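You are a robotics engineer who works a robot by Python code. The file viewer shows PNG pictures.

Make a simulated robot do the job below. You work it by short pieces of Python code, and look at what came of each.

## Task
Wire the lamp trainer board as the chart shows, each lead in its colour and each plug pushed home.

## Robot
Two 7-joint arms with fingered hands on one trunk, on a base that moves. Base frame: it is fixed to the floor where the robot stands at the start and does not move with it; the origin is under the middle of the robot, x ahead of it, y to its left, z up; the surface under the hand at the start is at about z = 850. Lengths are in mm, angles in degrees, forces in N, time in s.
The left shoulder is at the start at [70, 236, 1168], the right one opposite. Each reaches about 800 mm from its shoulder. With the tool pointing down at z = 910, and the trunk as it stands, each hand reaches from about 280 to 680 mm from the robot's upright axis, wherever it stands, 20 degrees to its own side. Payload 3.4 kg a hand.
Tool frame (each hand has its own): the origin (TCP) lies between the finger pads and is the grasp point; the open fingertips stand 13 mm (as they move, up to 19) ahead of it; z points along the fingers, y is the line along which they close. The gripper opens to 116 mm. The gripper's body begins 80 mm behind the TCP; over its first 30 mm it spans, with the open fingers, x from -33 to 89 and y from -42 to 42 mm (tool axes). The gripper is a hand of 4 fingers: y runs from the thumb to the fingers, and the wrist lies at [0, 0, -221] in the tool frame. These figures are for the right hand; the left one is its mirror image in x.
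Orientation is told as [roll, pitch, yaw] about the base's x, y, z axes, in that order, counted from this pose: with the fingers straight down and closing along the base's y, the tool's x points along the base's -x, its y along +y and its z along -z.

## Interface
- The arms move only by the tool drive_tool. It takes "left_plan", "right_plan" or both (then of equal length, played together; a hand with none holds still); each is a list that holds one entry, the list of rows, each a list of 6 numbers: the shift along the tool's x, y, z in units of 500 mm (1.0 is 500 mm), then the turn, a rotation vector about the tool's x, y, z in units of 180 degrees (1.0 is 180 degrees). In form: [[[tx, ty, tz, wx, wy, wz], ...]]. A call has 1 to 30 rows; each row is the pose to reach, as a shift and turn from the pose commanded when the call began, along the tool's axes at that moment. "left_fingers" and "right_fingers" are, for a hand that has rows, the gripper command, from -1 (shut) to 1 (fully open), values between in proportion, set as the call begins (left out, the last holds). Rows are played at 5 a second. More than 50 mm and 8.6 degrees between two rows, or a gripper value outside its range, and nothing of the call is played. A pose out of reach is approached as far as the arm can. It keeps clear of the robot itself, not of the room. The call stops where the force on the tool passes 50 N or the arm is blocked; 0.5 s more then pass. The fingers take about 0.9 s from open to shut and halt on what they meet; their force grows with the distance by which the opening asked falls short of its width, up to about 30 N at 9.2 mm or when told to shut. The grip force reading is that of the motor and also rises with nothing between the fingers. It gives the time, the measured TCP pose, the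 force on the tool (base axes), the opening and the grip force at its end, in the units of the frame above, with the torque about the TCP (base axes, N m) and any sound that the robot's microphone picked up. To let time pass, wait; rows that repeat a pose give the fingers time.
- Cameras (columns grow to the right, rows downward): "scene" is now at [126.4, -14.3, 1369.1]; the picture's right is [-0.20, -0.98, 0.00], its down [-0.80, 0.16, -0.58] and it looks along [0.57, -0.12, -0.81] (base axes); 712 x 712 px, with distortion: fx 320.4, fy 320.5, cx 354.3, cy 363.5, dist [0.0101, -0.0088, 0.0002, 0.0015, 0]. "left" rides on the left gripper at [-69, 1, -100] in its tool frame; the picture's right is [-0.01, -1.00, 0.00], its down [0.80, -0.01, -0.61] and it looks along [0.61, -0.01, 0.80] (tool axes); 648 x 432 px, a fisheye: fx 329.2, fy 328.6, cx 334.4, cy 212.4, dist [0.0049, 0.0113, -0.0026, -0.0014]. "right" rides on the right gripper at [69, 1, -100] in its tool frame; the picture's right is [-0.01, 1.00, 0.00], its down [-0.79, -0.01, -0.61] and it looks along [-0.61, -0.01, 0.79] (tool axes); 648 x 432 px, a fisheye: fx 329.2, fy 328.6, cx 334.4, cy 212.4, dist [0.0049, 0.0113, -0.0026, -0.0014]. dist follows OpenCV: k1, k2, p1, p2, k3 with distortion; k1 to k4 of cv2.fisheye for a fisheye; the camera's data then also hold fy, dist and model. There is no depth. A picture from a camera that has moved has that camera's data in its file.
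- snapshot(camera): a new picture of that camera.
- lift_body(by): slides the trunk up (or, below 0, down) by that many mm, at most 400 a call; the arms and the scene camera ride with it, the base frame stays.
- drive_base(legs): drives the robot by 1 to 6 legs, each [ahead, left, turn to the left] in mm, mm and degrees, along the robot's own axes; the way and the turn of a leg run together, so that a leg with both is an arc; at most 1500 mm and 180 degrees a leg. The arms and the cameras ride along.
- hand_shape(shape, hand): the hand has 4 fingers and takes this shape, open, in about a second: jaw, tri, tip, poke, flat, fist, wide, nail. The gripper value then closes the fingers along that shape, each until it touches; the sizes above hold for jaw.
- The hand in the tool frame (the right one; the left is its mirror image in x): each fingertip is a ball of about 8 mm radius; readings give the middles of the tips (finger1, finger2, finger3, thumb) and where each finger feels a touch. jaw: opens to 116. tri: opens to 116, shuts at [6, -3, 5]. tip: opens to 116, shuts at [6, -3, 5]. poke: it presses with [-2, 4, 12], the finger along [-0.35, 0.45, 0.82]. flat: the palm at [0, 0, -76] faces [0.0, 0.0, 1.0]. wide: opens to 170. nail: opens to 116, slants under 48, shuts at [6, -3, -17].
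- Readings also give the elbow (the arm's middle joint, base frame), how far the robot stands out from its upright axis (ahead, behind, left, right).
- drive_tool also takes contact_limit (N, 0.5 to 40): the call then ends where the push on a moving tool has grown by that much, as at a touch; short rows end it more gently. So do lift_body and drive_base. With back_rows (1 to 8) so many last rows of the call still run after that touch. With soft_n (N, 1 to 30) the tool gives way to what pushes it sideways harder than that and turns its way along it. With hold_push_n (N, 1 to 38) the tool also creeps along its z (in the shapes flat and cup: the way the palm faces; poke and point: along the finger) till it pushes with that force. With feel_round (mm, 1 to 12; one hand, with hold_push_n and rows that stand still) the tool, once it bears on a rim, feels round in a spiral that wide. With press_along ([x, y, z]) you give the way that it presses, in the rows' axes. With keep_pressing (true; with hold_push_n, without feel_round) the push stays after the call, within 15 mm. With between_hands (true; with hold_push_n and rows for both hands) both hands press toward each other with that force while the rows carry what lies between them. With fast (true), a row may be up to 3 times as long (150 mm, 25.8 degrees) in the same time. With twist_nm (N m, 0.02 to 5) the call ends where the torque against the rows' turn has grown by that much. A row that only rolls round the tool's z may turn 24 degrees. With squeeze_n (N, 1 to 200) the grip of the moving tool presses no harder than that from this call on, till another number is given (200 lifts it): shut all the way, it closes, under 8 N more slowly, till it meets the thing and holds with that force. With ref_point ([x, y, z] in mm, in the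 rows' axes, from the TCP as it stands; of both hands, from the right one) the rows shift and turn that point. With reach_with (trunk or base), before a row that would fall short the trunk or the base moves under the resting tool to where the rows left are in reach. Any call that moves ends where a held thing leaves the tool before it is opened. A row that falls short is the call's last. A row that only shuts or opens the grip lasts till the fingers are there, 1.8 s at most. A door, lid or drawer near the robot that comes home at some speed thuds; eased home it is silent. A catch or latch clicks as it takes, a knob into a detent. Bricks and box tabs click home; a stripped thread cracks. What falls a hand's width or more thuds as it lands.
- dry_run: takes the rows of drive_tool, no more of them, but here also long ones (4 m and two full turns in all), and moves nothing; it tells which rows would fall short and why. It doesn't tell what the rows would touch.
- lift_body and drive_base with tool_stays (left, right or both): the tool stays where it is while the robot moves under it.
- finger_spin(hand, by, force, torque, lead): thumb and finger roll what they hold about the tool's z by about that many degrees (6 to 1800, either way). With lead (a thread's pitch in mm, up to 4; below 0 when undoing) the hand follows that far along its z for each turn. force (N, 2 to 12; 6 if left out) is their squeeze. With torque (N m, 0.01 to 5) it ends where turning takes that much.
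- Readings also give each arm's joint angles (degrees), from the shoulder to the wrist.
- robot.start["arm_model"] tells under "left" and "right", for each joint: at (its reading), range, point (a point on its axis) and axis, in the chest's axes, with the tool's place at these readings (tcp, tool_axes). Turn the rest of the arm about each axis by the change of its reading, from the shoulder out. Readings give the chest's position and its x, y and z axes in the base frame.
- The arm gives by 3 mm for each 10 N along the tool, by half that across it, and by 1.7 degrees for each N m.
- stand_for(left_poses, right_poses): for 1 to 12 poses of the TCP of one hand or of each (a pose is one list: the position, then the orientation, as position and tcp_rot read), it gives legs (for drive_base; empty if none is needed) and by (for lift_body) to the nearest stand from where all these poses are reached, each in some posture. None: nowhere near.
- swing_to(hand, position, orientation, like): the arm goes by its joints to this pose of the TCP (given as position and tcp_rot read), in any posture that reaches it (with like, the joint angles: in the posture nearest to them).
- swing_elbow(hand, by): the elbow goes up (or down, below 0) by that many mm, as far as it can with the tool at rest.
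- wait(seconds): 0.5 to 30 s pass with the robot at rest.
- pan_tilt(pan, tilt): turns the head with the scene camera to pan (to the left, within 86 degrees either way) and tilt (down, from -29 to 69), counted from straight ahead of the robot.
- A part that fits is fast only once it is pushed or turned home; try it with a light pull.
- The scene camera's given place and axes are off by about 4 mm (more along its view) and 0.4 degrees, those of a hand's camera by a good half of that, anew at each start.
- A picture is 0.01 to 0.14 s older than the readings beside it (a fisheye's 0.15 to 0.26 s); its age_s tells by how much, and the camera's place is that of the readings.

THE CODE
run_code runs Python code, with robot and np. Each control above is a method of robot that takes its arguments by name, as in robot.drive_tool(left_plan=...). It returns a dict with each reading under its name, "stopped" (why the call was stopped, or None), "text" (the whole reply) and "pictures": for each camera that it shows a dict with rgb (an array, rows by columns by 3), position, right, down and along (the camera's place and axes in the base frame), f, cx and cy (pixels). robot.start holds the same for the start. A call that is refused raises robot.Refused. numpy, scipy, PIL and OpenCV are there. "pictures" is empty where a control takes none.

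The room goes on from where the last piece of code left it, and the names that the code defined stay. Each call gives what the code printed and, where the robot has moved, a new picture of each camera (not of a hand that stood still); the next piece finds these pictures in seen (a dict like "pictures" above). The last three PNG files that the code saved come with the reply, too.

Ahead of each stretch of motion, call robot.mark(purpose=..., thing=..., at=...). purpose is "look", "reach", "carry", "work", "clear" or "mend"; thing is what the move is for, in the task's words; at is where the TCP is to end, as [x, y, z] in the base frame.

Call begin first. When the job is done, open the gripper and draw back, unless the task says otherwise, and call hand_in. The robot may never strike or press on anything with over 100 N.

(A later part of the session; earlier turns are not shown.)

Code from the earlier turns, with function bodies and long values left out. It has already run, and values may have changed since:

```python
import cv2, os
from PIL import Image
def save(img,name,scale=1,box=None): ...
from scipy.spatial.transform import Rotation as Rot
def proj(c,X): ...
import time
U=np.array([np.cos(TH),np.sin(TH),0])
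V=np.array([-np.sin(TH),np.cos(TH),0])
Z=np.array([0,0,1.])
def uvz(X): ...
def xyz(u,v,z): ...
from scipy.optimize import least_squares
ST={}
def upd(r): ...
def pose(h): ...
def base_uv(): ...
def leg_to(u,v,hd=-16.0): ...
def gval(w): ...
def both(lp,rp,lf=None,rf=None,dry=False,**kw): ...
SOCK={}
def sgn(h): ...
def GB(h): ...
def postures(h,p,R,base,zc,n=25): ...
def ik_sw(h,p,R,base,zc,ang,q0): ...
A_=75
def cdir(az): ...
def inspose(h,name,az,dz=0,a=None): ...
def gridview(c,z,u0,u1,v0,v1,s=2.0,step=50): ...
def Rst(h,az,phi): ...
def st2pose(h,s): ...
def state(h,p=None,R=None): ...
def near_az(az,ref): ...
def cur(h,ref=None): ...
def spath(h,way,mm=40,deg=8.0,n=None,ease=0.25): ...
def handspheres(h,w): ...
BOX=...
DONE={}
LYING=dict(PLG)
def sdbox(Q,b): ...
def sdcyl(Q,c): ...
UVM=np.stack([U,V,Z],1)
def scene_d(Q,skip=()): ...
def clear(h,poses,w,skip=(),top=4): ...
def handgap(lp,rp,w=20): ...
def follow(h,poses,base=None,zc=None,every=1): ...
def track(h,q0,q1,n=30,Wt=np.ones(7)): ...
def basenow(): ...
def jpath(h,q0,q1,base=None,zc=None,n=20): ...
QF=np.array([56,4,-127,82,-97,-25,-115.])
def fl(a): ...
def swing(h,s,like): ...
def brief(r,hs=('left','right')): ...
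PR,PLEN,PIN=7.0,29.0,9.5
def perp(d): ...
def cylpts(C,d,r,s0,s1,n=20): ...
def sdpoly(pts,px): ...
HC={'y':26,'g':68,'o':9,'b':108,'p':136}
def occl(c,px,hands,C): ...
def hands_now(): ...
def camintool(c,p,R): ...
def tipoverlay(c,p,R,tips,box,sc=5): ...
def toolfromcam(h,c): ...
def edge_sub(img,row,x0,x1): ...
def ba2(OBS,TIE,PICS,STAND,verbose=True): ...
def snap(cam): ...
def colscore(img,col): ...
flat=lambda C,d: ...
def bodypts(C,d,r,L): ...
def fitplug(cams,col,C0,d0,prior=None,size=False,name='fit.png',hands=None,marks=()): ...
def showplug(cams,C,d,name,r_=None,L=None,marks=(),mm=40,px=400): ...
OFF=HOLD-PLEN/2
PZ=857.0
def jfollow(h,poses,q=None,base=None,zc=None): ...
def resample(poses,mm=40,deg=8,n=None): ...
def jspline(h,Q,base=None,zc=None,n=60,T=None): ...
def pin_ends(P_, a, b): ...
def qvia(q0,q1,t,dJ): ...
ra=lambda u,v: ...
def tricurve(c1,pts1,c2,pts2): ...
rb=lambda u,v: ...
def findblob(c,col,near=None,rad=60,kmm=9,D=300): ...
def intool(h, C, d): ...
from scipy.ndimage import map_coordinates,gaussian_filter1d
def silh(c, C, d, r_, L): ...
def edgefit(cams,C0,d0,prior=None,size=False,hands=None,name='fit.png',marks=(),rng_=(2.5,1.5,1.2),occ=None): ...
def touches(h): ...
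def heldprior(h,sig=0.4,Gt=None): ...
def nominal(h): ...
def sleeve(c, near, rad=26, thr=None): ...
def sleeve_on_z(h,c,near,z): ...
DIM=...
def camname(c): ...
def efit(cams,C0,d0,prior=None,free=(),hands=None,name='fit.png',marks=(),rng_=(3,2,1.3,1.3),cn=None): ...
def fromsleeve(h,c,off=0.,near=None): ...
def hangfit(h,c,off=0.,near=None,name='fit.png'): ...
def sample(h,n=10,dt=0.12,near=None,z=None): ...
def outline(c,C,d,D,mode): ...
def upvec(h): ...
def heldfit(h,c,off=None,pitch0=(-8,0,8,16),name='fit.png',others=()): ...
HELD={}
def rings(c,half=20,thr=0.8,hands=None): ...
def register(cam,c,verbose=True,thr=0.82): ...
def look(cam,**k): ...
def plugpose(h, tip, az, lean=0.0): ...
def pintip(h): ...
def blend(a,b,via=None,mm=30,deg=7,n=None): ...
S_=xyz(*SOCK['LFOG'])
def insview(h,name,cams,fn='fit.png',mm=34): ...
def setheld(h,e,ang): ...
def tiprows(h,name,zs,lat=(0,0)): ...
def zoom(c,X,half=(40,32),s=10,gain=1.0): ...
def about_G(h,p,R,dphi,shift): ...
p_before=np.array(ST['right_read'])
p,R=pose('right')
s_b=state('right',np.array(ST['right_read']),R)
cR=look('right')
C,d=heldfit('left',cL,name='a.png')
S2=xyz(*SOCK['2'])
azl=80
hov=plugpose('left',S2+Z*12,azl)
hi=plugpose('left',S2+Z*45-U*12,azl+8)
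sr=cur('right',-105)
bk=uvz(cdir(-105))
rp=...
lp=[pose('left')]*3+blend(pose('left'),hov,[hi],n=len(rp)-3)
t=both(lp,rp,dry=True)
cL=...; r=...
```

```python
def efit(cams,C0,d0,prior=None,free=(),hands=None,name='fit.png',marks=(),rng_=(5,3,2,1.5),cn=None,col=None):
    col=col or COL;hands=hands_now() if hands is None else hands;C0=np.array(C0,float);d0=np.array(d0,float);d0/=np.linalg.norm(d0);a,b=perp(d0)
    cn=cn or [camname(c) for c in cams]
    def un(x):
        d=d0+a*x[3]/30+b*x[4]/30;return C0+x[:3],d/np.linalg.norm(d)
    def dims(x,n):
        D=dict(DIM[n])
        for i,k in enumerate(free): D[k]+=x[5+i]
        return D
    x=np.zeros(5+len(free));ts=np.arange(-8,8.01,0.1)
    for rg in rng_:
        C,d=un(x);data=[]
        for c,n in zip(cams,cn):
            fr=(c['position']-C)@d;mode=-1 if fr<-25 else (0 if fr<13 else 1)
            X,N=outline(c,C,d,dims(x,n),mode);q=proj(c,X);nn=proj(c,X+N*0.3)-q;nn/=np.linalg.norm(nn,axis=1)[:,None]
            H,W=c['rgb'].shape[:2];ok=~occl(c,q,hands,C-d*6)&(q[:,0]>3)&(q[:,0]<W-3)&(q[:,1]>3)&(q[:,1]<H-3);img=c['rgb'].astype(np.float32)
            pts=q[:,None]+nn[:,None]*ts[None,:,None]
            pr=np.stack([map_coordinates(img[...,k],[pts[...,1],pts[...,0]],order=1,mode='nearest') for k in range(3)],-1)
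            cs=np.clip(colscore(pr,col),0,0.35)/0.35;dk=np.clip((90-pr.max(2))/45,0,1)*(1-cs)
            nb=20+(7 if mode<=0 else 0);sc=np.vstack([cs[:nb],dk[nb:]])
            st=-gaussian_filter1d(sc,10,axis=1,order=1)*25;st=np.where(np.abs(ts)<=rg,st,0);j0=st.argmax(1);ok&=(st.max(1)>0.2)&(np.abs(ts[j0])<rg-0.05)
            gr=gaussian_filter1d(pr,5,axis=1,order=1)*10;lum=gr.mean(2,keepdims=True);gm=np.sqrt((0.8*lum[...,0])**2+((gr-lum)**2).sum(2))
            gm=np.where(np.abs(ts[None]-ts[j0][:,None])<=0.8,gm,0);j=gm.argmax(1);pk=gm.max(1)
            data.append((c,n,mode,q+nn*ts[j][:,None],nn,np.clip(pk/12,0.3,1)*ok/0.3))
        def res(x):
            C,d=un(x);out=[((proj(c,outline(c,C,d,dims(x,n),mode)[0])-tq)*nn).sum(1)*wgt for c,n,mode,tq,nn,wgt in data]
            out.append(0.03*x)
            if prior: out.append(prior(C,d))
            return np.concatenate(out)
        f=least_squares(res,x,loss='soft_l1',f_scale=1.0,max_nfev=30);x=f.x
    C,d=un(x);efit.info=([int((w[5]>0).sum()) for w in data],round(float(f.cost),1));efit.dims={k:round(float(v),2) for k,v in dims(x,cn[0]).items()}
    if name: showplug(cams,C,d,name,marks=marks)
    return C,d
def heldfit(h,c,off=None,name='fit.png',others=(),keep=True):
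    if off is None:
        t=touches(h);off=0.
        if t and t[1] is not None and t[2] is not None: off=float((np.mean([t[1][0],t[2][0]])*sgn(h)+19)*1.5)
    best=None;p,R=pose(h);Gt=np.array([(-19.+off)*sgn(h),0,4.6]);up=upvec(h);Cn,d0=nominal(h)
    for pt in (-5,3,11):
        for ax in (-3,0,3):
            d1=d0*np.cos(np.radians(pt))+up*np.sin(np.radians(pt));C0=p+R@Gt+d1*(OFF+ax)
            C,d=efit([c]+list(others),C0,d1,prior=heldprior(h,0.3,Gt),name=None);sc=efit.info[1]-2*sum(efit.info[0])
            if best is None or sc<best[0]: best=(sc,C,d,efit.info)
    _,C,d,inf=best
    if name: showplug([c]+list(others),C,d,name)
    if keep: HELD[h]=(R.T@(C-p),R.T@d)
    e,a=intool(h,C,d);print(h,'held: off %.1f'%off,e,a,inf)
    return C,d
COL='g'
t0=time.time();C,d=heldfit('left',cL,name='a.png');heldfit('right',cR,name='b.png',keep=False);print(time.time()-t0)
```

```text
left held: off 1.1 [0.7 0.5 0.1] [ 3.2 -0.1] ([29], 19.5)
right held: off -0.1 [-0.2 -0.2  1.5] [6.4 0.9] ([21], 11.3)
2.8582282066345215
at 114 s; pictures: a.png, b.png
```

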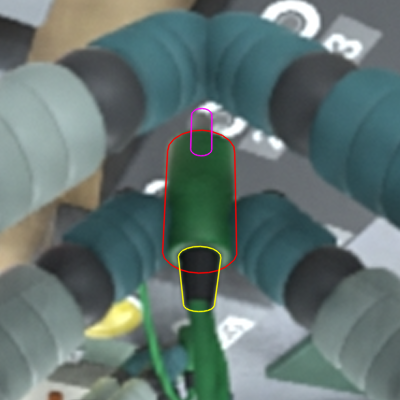

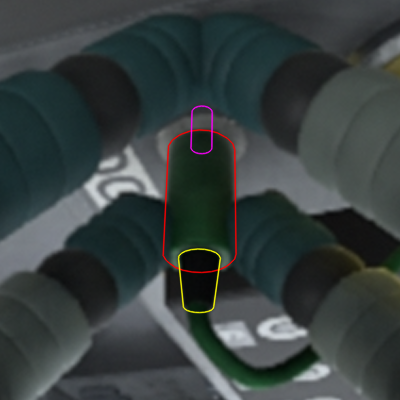

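```python
def held(h,c,name='fit.png',**k):
    C,d=heldfit(h,c,name=name,**k);e,a=intool(h,C,d);setheld(h,e,[a[0]-1.5,a[1]]);return e,a
held('left',cL,name=None)
hov=plugpose('left',S2+Z*12,azl);hi=plugpose('left',S2+Z*45-U*12,azl+8)
lp=[pose('left')]*3+blend(pose('left'),hov,[hi],n=len(rp)-3)
print(len(rp),state('left',*hov),clear('left',[plugpose('left',S2-Z*PIN,azl)],8))
robot.mark(purpose='carry',thing='green lead to fuse 2',at=fl(hov[0]))
r=both(lp,rp,rf=gval(25));brief(r)
cL=look('left');cS=look('scene');e=insview('left','2',[cL,cS])
```

```text
left held: off 1.1 [0.7 0.5 0.1] [ 3.2 -0.1] ([29], 19.5)
13 [ 814.4 -198.5  942.    80.    -1.7] [(0.6, 'fuse', 'Atip', 0), (35.6, 'plate', 'Atip', 0), (52.1, 'table', 'Atip', 0), (54.9, 'horn', 'Afin', 0)]
stopped None clock 118.6 base [ 265.  -147.8  -16.2] chest z 1287.6
left [ 815.4 -199.9  941.4   80.    -1.8] F [-0.8  0.2  0.3] w 4.6 g 21.6 q [69.5, 3.8, -78.8, 49.3, -97.6, 74.4, 32.1] el [ 594.   74. 1197.] tips [[-18.6, 4.2, 3.8], [18.9, 12.0, 3.8], [19.3, -10.2, 4.6], [-18.3, -5.1, 3.1]]
right [ 658.3 -400.9 1050.2  -49.8   15.2] F [-1.  -0.6  0.4] w 25.8 g 0.1 q [76.1, 69.3, -76.8, 121.5, -94.4, 92.6, 11.2] el [ 454. -629. 1265.] tips [[19.4, 20.9, 4.6], [-18.4, 20.3, 3.6], [-19.0, -21.0, 3.3], [18.4, -19.9, 5.6]]
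  > left_touch: [-, [18.2, 7.3, 4.4], [17.9, -7.6, 4.6], -]
  > stops so far: 1
left reg ['7', '3', '8', 'HORN'] [-2.8  0.1  0.4] [0.06, 0.14, 0.11] res 0.6
scene reg ['1', '2', '3', '4', '9', '5', '10', 'RTURN', 'RDIP', 'RMAIN', 'HORN', 'LMAIN', 'LDIP', 'LTURN', 'RFOG'] [-0.2  0.   0.2] [-0.01, 0.01, 0.03] res 0.1
tip - socket [-0.7 -1.5 12.6] lean [ 0. -0.]
at 119 s; pictures: scene, right, left, fit.png
```

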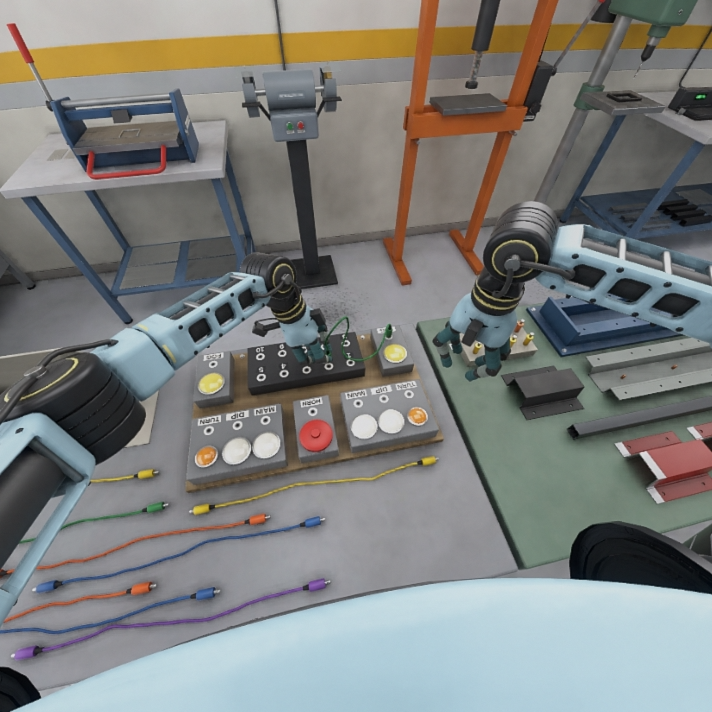

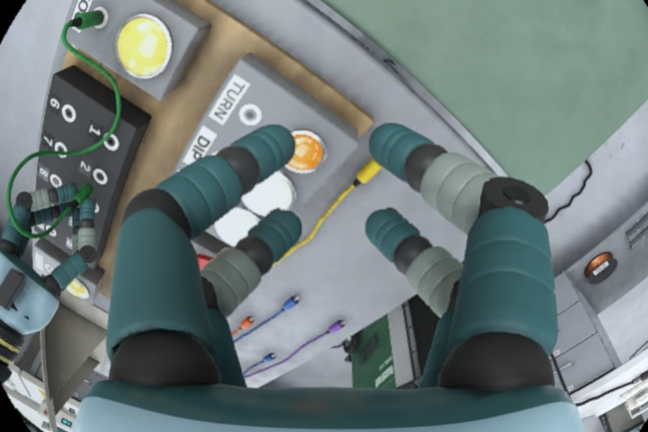

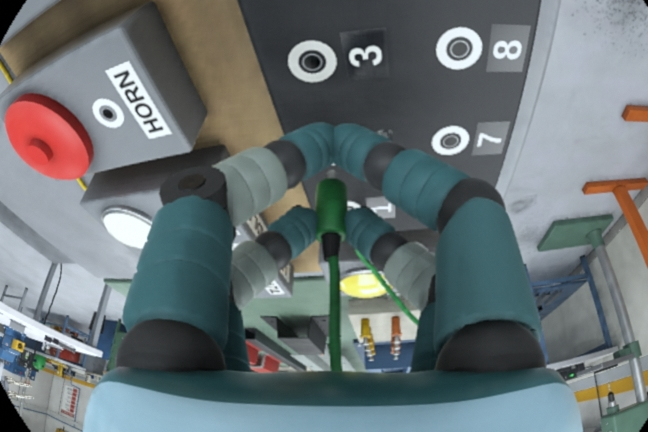

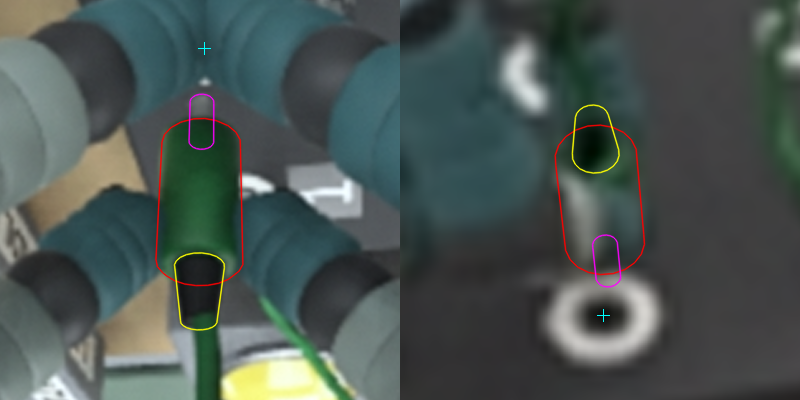

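```python
def enter(h,name,what):
    robot.mark(purpose='work',thing=what,at=fl(tiprows(h,name,[-PIN])[0][0]))
    tip0=pintip(h)[0];p0=pose(h)[0];z0=tip0[2]-SOCK[name][2]
    zs=[z for z in (9,6,3.5,2,1,0,-1,-2,-3,-4,-5) if z<z0-1]
    rows=tiprows(h,name,zs)
    r=both(rows if h=='left' else None,rows if h=='right' else None,contact_limit=4);brief(r,[h])
    c=look(h);S_=xyz(*SOCK[name]);print('tip - socket',uvz(pintip(h)[0]-S_))
    Image.fromarray(zoom(c,S_+Z*8,(45,45),6,1.4)).save('a.png');return c
cL=enter('left','2','green plug into fuse 2')
```

```text
stopped stopped in row 11 (left hand): the force on the tool changed by as much as was asked; the commanded pose now lies on the row's line, as far along as the tool got clock 121.5 base [ 265.1 -147.8  -16.2] chest z 1287.5
left [ 817.1 -197.8  927.7   80.    -1.8] F [-1.   0.2  0.3] w 4.6 g 21.9 q [68.3, 2.8, -79.2, 46.7, -97.7, 73.0, 30.3] el [ 595.   72. 1190.] tips [[-18.6, 4.2, 3.8], [18.9, 12.0, 3.8], [19.3, -10.2, 4.6], [-18.3, -5.1, 3.1]]
  > left_touch: [-, [20.3, 7.3, 4.2], [19.2, -6.0, 4.8], -]
  > stops so far: 1
  > stopped in row 11 (left hand): the force on the tool changed by as much as was asked; the commanded pose now lies on the row's line, as far along as the tool got
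left reg ['3', '8', 'HORN'] [-0.3 -0.5 -0.4] [-0.0, 0.01, -0.04] res 0.4
tip - socket [ 0.7 -0.1 -3. ]
at 122 s; pictures: scene, left, a.png
```

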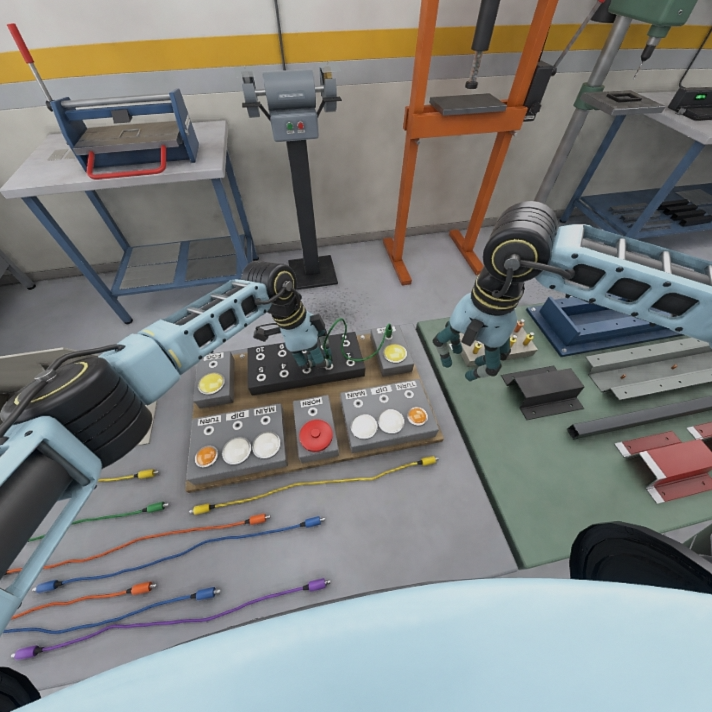

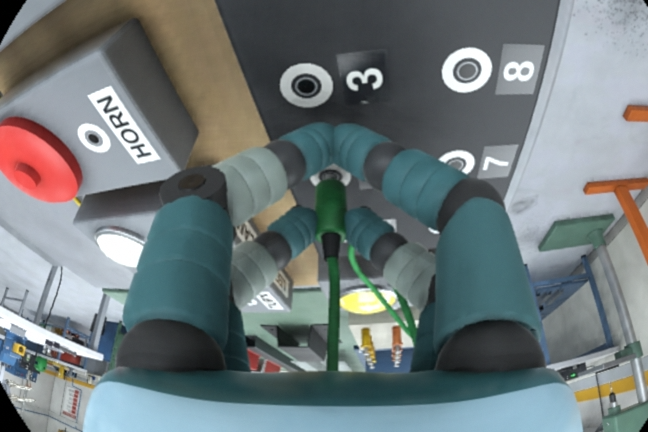

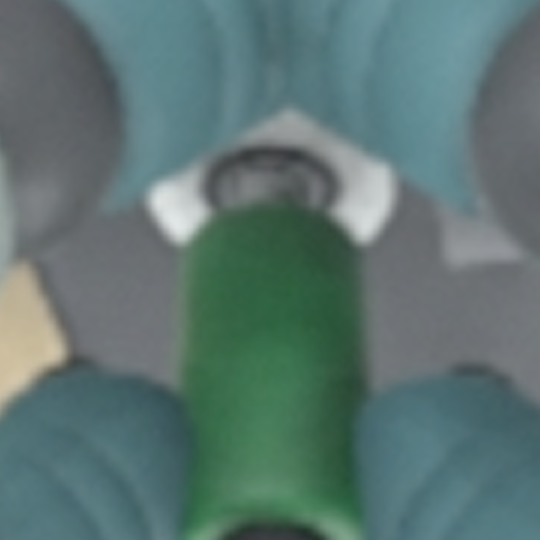

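```python
def home(h,name,phi_end=2.5,lim=21,depth=17):
    p,R=pose(h);s=state(h);dphi=max(0,phi_end-s[4]);z0=ST[h+'_read'][2]
    rows=[about_G(h,p,R,min(2.5*(i+1),dphi),-Z*z) for i,z in enumerate(np.arange(1.2,depth,1.1))]
    r=both(rows if h=='left' else None,rows if h=='right' else None,contact_limit=lim);brief(r,[h])
    c=look(h);S_=xyz(*SOCK[name]);print('G over face',state(h)[2]-SOCK[name][2])
    Image.fromarray(zoom(c,S_+Z*10,(45,50),6,1.4)).save('a.png');return 'snap' in r['text']
ok=home('left','2');print(ok)
```

```text
stopped None clock 124.8 base [ 265.  -147.8  -16.2] chest z 1288.4
left [ 816.3 -200.   917.7   79.8    1.9] F [-3.7 -0.1 18. ] w 4.5 g 22.7 q [69.0, -0.9, -81.1, 41.8, -99.3, 73.3, 30.2] el [ 588.   55. 1196.] tips [[-18.6, 4.2, 3.8], [18.9, 12.0, 3.8], [18.9, -11.5, 2.7], [-18.3, -5.1, 3.1]]
  > left_touch: [-, [19.1, 7.5, 4.2], [19.0, -5.8, 2.8], -]
  > heard: snap
  > stops so far: 1
left reg ['3', '8', 'HORN'] [-0.8 -0.3 -0.1] [0.01, 0.05, 0.01] res 0.6
G over face 18.6718442821616
True
at 125 s; pictures: scene, left, a.png
```

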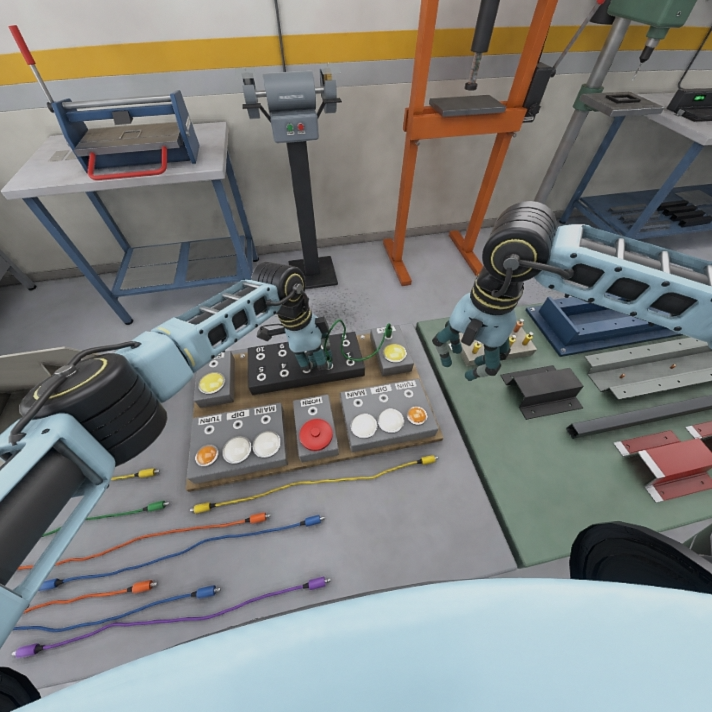

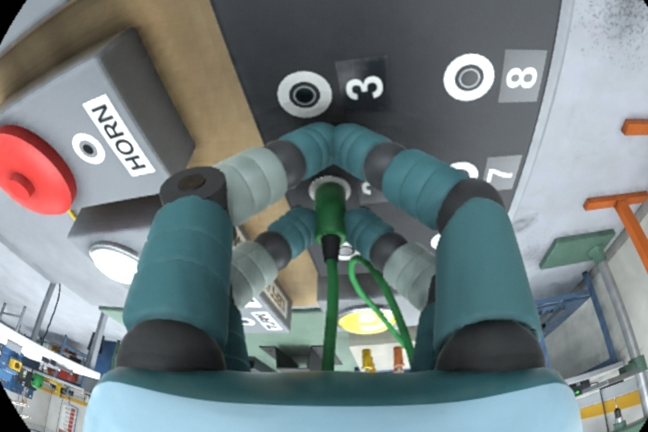

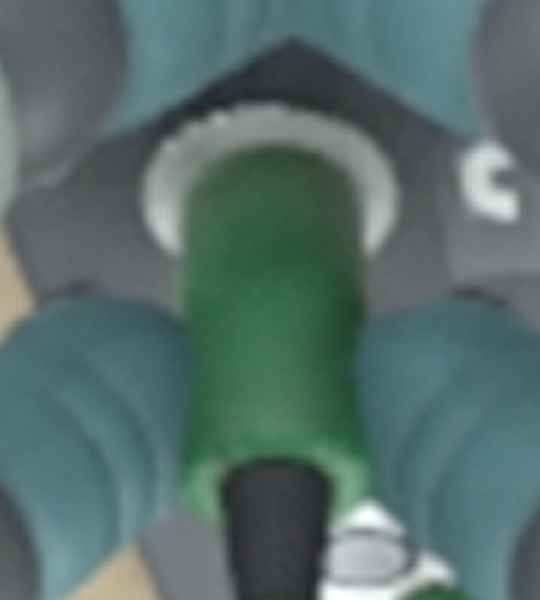

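```python
DONE['2']='g'
def leave(h,way,az,mm=30,n=None):
    s=cur(h,az);bk=uvz(cdir(s[3]));a=s+np.r_[bk*2+[0,0,4],0,0]
    return [st2pose(h,s+[0,0,1.5,0,0]),st2pose(h,a)]+spath(h,[a,s+np.r_[bk*20+[0,0,30],0,0]]+way,mm=mm,n=n)
robot.mark(purpose='clear',thing='green lead',at=fl(st2pose('left',[600,230,1020,70,10])[0]))
p,R=pose('left');r=both([(p+Z*6,R)],None);print(r['left_wrist_force'])
lp=leave('left',[[790,-110,1010,78,4],[680,60,1030,72,8],[600,230,1020,70,10]],80,mm=40)
print(len(lp),clear('left',lp[1:],25),follow('left',lp));t=both(lp,None,dry=True);print(t.split('\n')[0])
if t.startswith('every row'):
    r=both(lp,None,lf=gval(25));brief(r)
    cS=look('scene');cR=look('right');save(cS['rgb'],'a.png',5,(180,300,460,480))
```

```text
[-3.3, 2.3, 8.1]
16 [(3.6, 'plug2', 'Btip', 0), (5.0, 'fuse', 'Atip', 0), (38.8, 'chart', 'cam', 9), (40.0, 'plate', 'Atip', 0)] end q [ 68.  98. -78. 122. -87.  80.   3.] elbow [ 329.  362. 1297.] maxerr 0.0 min margin 21 low elbow 1195
every row is in reach
stopped None clock 129.9 base [ 265.  -147.8  -16.2] chest z 1288.4
left [ 599.3  230.2 1020.9   70.3   10.5] F [0.9 0.7 0.3] w 25.3 g 0.1 q [64.3, 98.8, -74.6, 122.6, -87.7, 79.2, 4.1] el [ 327.  362. 1300.] tips [[-19.4, 21.0, 4.1], [18.9, 19.9, 4.9], [18.7, -21.1, 5.3], [-19.2, -21.3, 4.9]]
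right [ 659.  -400.6 1051.3  -49.8   15.1] F [-0.2 -0.1 -0.4] w 25.8 g 0.0 q [76.1, 69.1, -76.8, 121.0, -94.3, 92.6, 11.0] el [ 455. -630. 1264.] tips [[19.4, 20.9, 4.6], [-18.4, 20.3, 3.6], [-19.0, -21.0, 3.3], [18.4, -19.9, 5.6]]
  > stops so far: 1
scene reg ['1', '7', '3', '8', '4', '9', '5', '10', 'RTURN', 'RDIP', 'RMAIN', 'HORN', 'LMAIN', 'LDIP', 'LTURN', 'RFOG'] [-0.1  0.1  0.1] [-0.01, 0.01, 0.02] res 0.2
right reg ['1', '6', '7', '3', '8', '4', '9', '5', 'LTURN', 'RFOG'] [-3.2 -1.  -0.3] [0.04, 0.07, 0.07] res 0.2
at 130 s; pictures: scene, left, a.png
```

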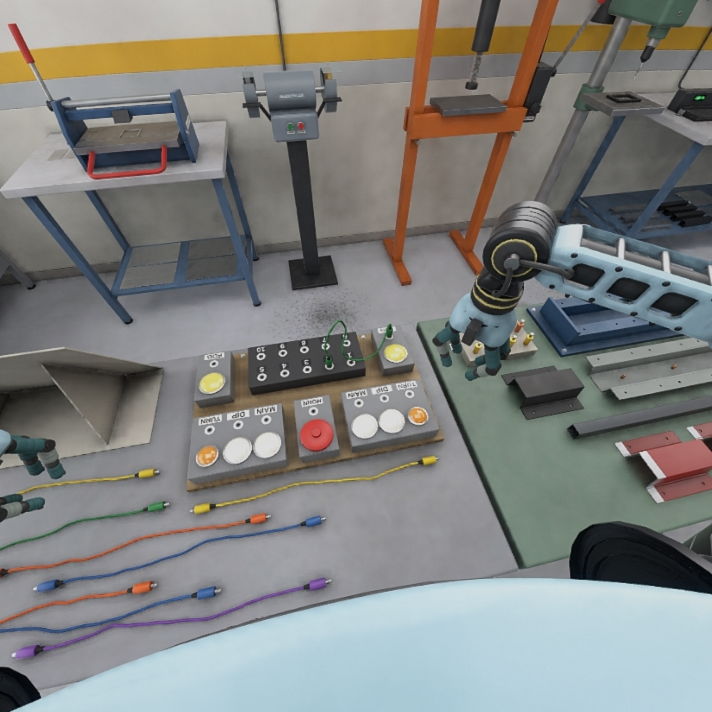

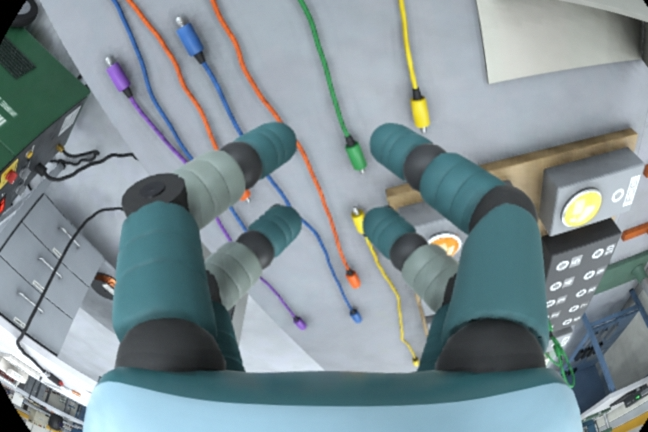

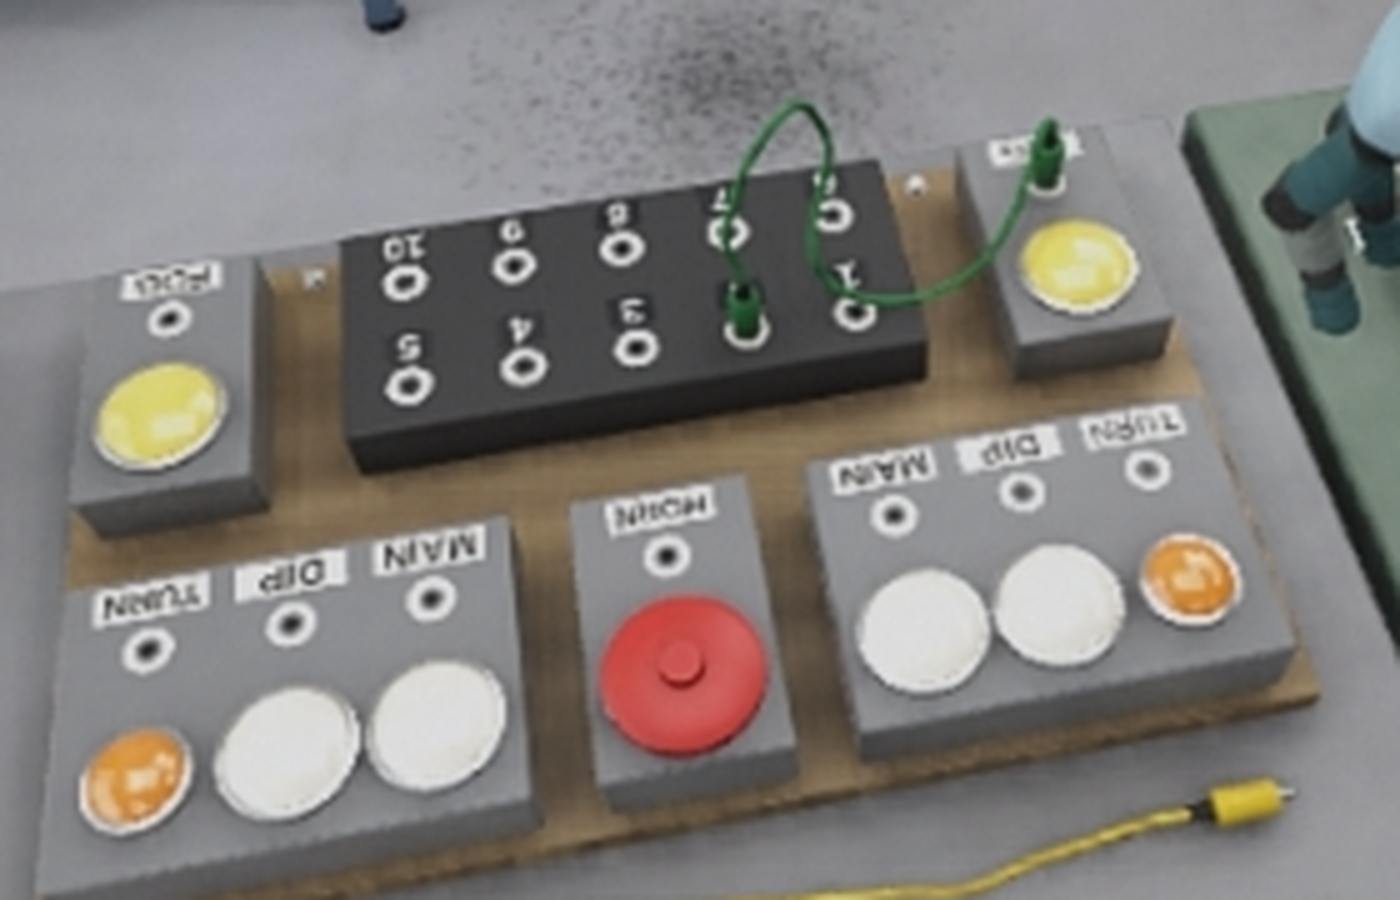

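```python
from scipy.ndimage import distance_transform_edt
def cordmask(c,col):
    s=colscore(cv2.GaussianBlur(c['rgb'],(0,0),0.6),col);h=cv2.cvtColor(c['rgb'],cv2.COLOR_RGB2HSV)[...,0].astype(int)
    dh=np.abs(h-HC[col]);dh=np.minimum(dh,180-dh)
    return (s>0.14)&(dh<{'g':12,'y':7,'o':6,'b':9,'p':14}[col])
def hull(cams,col,box=(620,960,-430,130,866,1080),step=2.5,tol=0.7):
    g=np.stack(np.meshgrid(*[np.arange(box[2*i],box[2*i+1],step) for i in range(3)],indexing='ij'),-1).reshape(-1,3)
    for c in cams:
        dt=distance_transform_edt(~cordmask(c,col));q=proj(c,g@UVM.T);H,W=dt.shape
        ok=(q[:,0]>0)&(q[:,0]<W-1)&(q[:,1]>0)&(q[:,1]<H-1);g=g[ok];q=q[ok]
        g=g[map_coordinates(dt,[q[:,1],q[:,0]],order=1)<tol]
    return g
def plotcords(sets,fn='b.png',extra=()):
    s=2.0;im=np.full((int(340*s)+int(220*s),int(560*s),3),255,np.uint8)
    P=lambda u,v:(int((130-v)*s),int((960-u)*s));Q=lambda z,v:(int((130-v)*s),int((340+1080-z)*s))
    for k,b in BOX.items():
        if k not in('table','bench','standplate'): cv2.rectangle(im,P(b[0],b[2]),P(b[1],b[3]),(170,170,170),1)
    cv2.line(im,Q(901,130),Q(901,-430),(170,170,170),1)
    for n,S in SOCK.items(): cv2.circle(im,P(*S[:2]),int(7*s),(0,0,0),-1 if n in DONE else 1);cv2.putText(im,n,(P(*S[:2])[0]-12,P(*S[:2])[1]+30),0,0.4,(90,90,90),1)
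    for g in sets:
        for u,v,z in g[np.argsort(g[:,2])]:
            col=tuple(int(x) for x in cv2.applyColorMap(np.uint8([[np.clip((z-895)*255/140,0,255)]]),cv2.COLORMAP_TURBO)[0,0][::-1]);cv2.circle(im,P(u,v),2,col,-1);cv2.circle(im,Q(z,v),2,col,-1)
    for u,v,z,r_ in extra: cv2.circle(im,P(u,v),int(r_*s),(255,0,255),1)
    Image.fromarray(im).save(fn)
gG=hull([cS,cR],'g');print(len(gG));plotcords([gG])
for n in('1','6','7'):
    dd=np.hypot(*(gG[:,:2]-SOCK[n][:2]).T);i=np.argsort(dd)[:30];print(n,dd[i].mean(),gG[i].mean(0))
save(cR['rgb'],'a.png',4,(0,0,200,260))
```

```text
3425
1 3.85375250945979 [ 816.3 -249.6  909.5]
6 29.742461826014065 [ 843.8 -239.7  982.2]
7 6.948511191124068 [ 865.7 -199.5  930.2]
at 130 s; pictures: b.png, a.png
```

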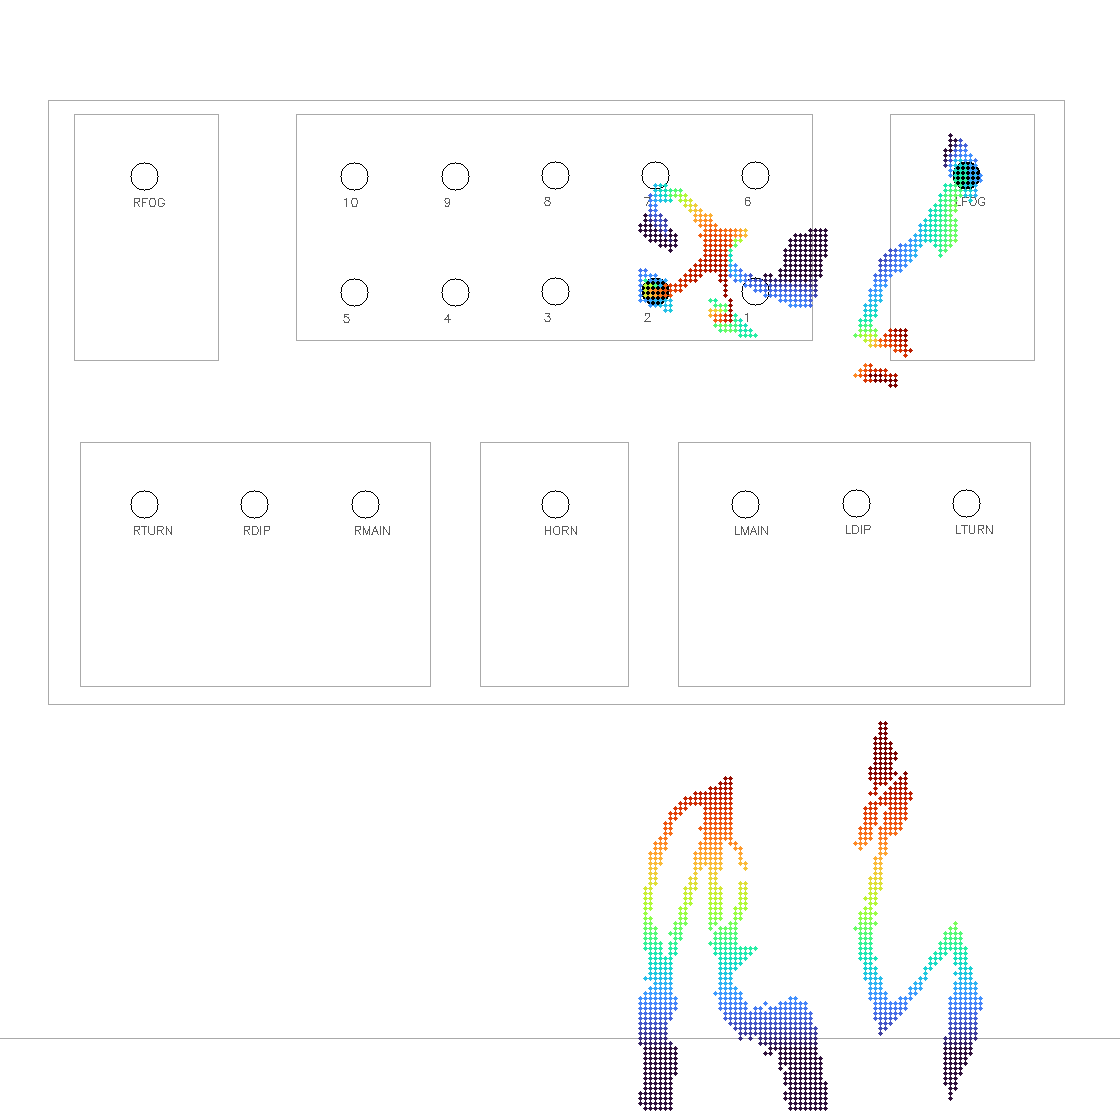

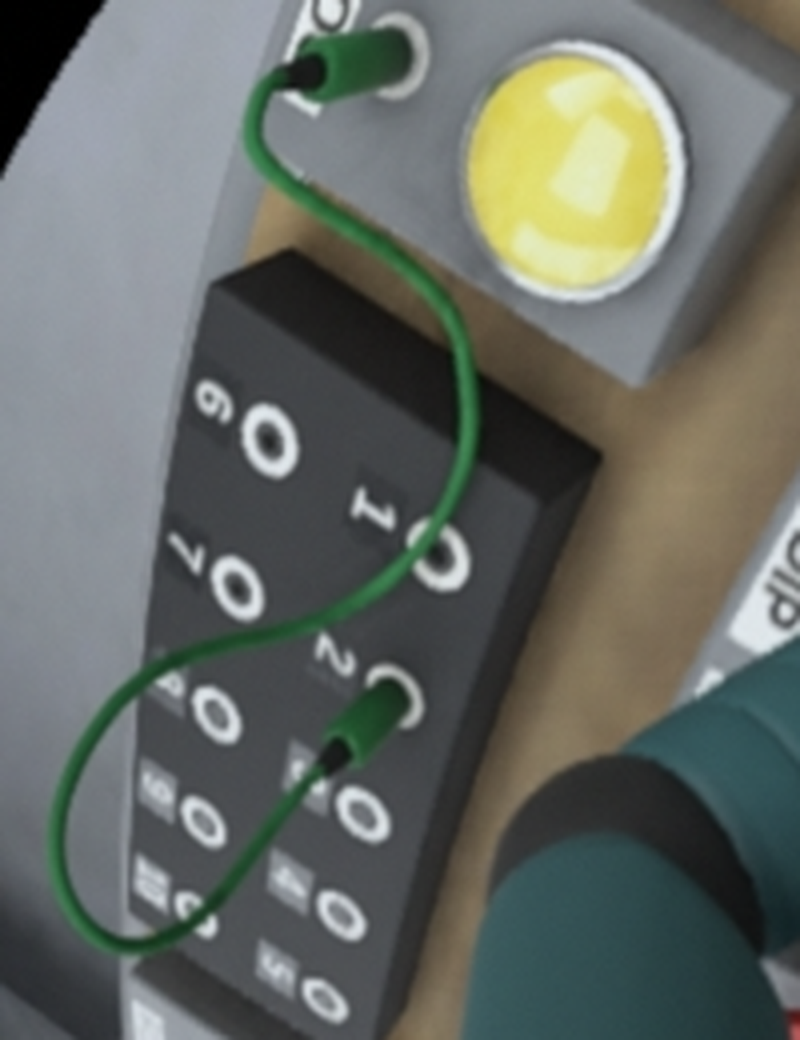

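```python
def prepick(name,what,base=None,ang=92,dz=58):
    global COL
    COL=name[0];g=LYING[name];base=base or (min(g[0]-235,300),min(g[1]-220,325))
    robot.mark(purpose='reach',thing=what,at=fl(st2pose('right',[g[0],g[1]-OFF,857,90,90])[0]))
    b=base_uv()
    if np.hypot(b[0]-base[0],b[1]-base[1])>15:
        r=upd(robot.drive_base(legs=[leg_to(*base)]))
        if r['stopped']: print(r['stopped']);return
    pre=[g[0],g[1]-OFF-22,857+dz,90,90];p,R=st2pose('right',pre)
    q1,mg,el=ik_sw('right',p,R,basenow(),ST['chest position'][2],ang,QF);jp=jpath('right',ST['right_joint angles'],q1)
    cl=clear('right',jp,25);hg=handgap([pose('left')]*len(jp),jp);print('q',q1.round(),round(mg),cl,hg)
    if cl[0][0]<25 or hg[0]<30 or mg<3: print('NOT SWUNG');return
    r=swing('right',pre,q1);brief(r,['right'])
    return lyingfit(name)
def lyingfit(name,C=None,d=V,fn='fit.png'):
    c=snap('right');C0=xyz(*LYING[name][:2],PZ) if C is None else C
    if C is None: C0,d=fitplug([c],name[0],C0,d,prior=flat,name=None)
    C,d=efit([c],C0,d,prior=flat,name=fn,marks=[xyz(*state('right')[:3])]);print('plug',uvz(C),'az %.1f'%np.degrees(np.arctan2(d@V,d@U)),efit.info);return C,d
CD=prepick('bA_L','blue lead, first plug')
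```

```text
q [  66.   11. -128.  104.  -71.  -26. -139.] 19 [(35.6, 'lamp58', 'Bfin', 10), (36.0, 'hlR', 'Bfin', 11), (48.5, 'bA_L', 'Btip', 20), (49.8, 'lamp3', 'Atip', 7)] (189, 'Btip', 'Atip', 20)
stopped None clock 134.8 base [263.8  99.  -15.8] chest z 1289.6
right [502.  288.5 916.3  89.9  90. ] F [-0.6 -1.1 -0.7] w 25.8 g 0.1 q [64.4, 11.7, -126.7, 104.5, -69.5, -24.9, -142.2] el [ 577. -171. 1157.] tips [[19.4, 20.9, 4.6], [-18.4, 20.3, 3.6], [-19.5, -19.2, 3.3], [18.4, -19.9, 5.6]]
  > stops so far: 1
plug [502.3 314.7 857. ] az 91.6 ([40], 13.8)
at 135 s; pictures: scene, right, left, fit.png
```

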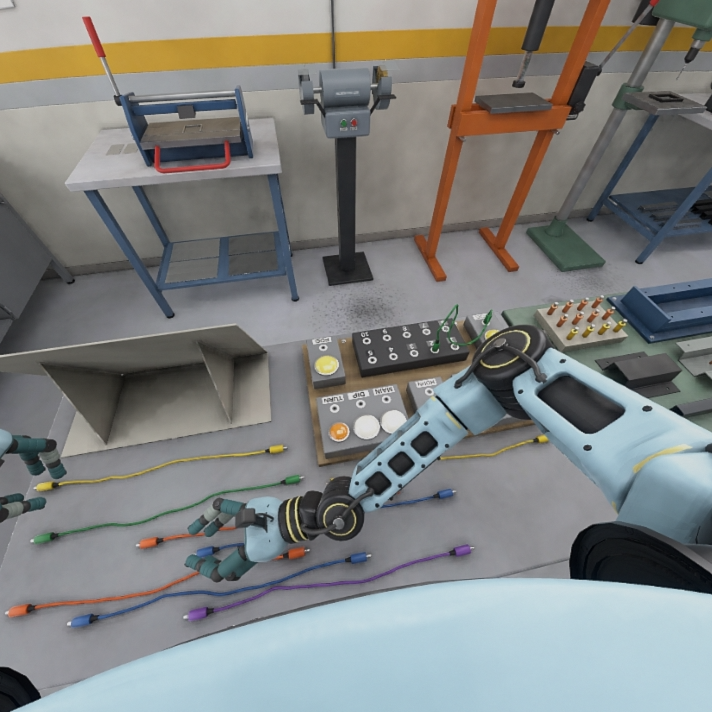

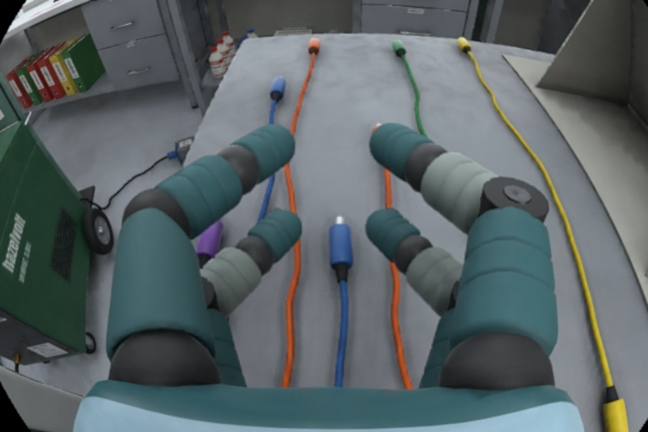

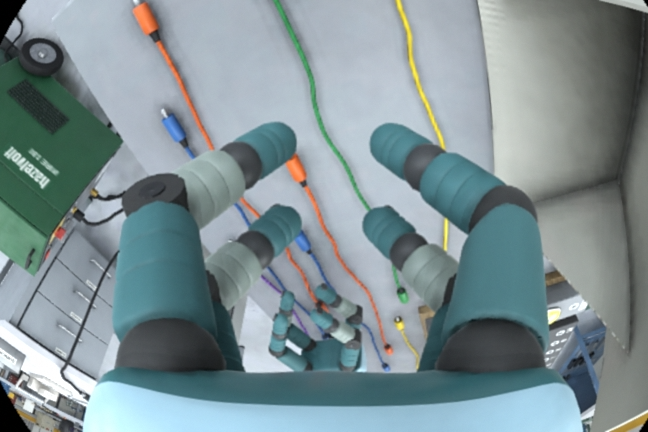

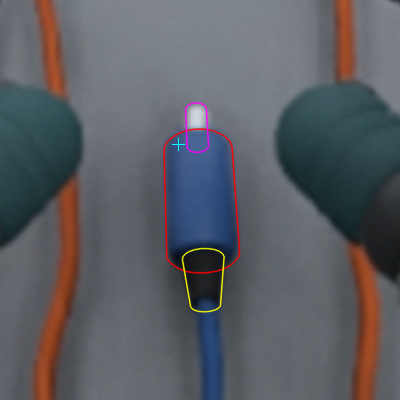

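```python
def descend(name,C,d,w=19.5,bias=0.):
    az=np.degrees(np.arctan2(d@V,d@U));az=90+0.8*(az-90);G=uvz(C-d*OFF)+[bias,0,0];s0=cur('right',90);s1=np.r_[G[0]+1.0,G[1],864.5,az,90]
    rp=spath('right',[s0,[s1[0],s1[1]-5,885,az,90],s1],mm=14);print(clear('right',rp,w,skip=(name,),top=3))
    r=both(None,rp,rf=gval(w),squeeze_n=22)
    if r['stopped']: brief(r,['right']);return
    C,d=lyingfit(name,C,d,None);s0=cur('right',90);G=uvz(C-d*OFF)+[bias,0.8,0];print('at',s0,'want',G)
    tg=s0[:2]+(G[:2]-s0[:2])*np.array([0.7,1.0]);zs=[s0[2]-1]+list(np.arange(s0[2]-3,854.5,-1.0))
    r=both(None,[st2pose('right',[tg[0],tg[1],z,s0[3],s0[4]]) for z in zs],contact_limit=2.5);brief(r,['right'])
    C,d=lyingfit(name,C,d);e,a=intool('right',C,d);print('in hand',e,a);return C,d,e
def pinch(h,sq=22):
    rows=[pose(h)]*2;r=both(rows if h=='left' else None,rows if h=='right' else None,**{('lf' if h=='left' else 'rf'):-1},squeeze_n=sq);brief(r,[h]);return r
C,d,e=descend('bA_L',*CD)
t=touches('right')
if t and abs(e[1])<2.8 and -2.5<e[2]<2.6 and abs(e[0])<1.8:
    pinch('right');cR=snap('right');held('right',cR,name='a.png')
```

```text
[(7.0, 'table', 'Btip', 4), (21.7, 'oB_R', 'palm', 4), (37.4, 'yB_L', 'wrist', 4)]
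plug [503.9 313.4 857. ] az 91.9 ([38], 20.2)
at [505.5 306.9 865.4  91.5  89.9] want [504.2 307.2 856.9]
stopped stopped in row 9 (right hand): the force on the tool changed by as much as was asked; the commanded pose now lies on the row's line, as far along as the tool got clock 139.8 base [263.9  99.  -15.8] chest z 1289.6
right [504.7 306.5 859.1  91.5  89.8] F [ 0.6 -0.   1.1] w 19.2 g 0.0 q [57.4, 5.3, -128.2, 87.9, -90.5, -24.8, -121.9] el [ 561. -143. 1125.] tips [[19.0, 17.5, 3.7], [-18.7, 18.1, 4.0], [-18.9, -17.2, 4.2], [18.8, -17.1, 5.5]]
  > stops so far: 1
  > stopped in row 9 (right hand): the force on the tool changed by as much as was asked; the commanded pose now lies on the row's line, as far along as the tool got
plug [503.7 316.2 857.1] az 91.9 ([38], 16.3)
in hand [-1.5 -0.2  2.7] [ 1.4 -0.3]
at 140 s; pictures: scene, right, fit.png
```

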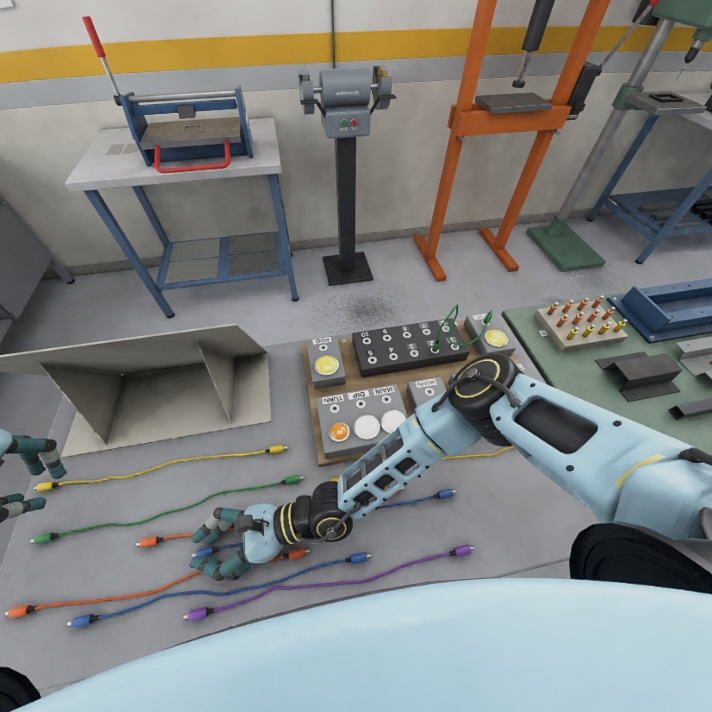

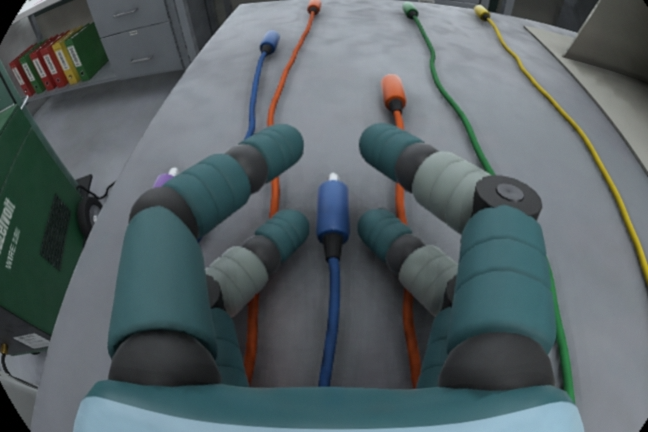

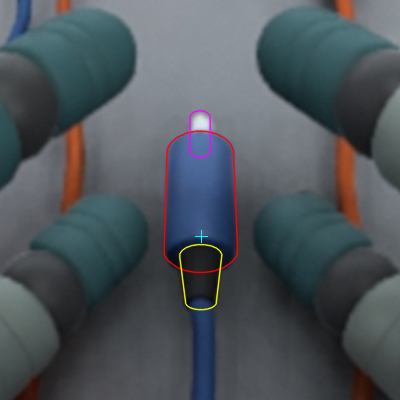

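```python
s0=cur('right',90)
r=both(None,[st2pose('right',s0+[0,2.0,-1.2,0,0])]*2);print(r['right_wrist_force'],touches('right'))
C,d=lyingfit('bA_L',C,d);e,a=intool('right',C,d);print(e,a)
if abs(e[1])<2.8 and -2.5<e[2]<2.2:
    pinch('right');cR=snap('right');held('right',cR,name='a.png')
```

```text
[-0.4, -1.2, 3.5] None
plug [504.1 315.6 857. ] az 91.3 ([35], 8.4)
[ 0.3 -0.3  0.8] [0.3 0.2]
stopped None clock 142.0 base [263.9  99.  -15.8] chest z 1289.6
right [504.6 308.2 858.4  91.5  90.2] F [ 0.  -0.4  2.8] w 0.1 g 22.1 q [57.1, 4.8, -128.3, 87.2, -91.1, -25.2, -121.5] el [ 559. -138. 1128.] tips [[19.1, 7.0, 5.9], [-18.6, 11.3, 4.8], [-18.8, -11.8, 4.6], [19.4, -2.5, 5.2]]
  > left_mean force: [0.11, -0.03, -0.08]
  > right_mean force: [-0.81, -0.33, 4.05]
  > right_touch: [-, [-18.8, 7.2, 4.8], [-19.7, -6.9, 4.3], -]
  > stops so far: 1
right held: off -0.4 [-0.5 -0.5 -0.6] [ 1.2 -1. ] ([21], 7.5)
at 142 s; pictures: scene, right, fit.png, a.png
```

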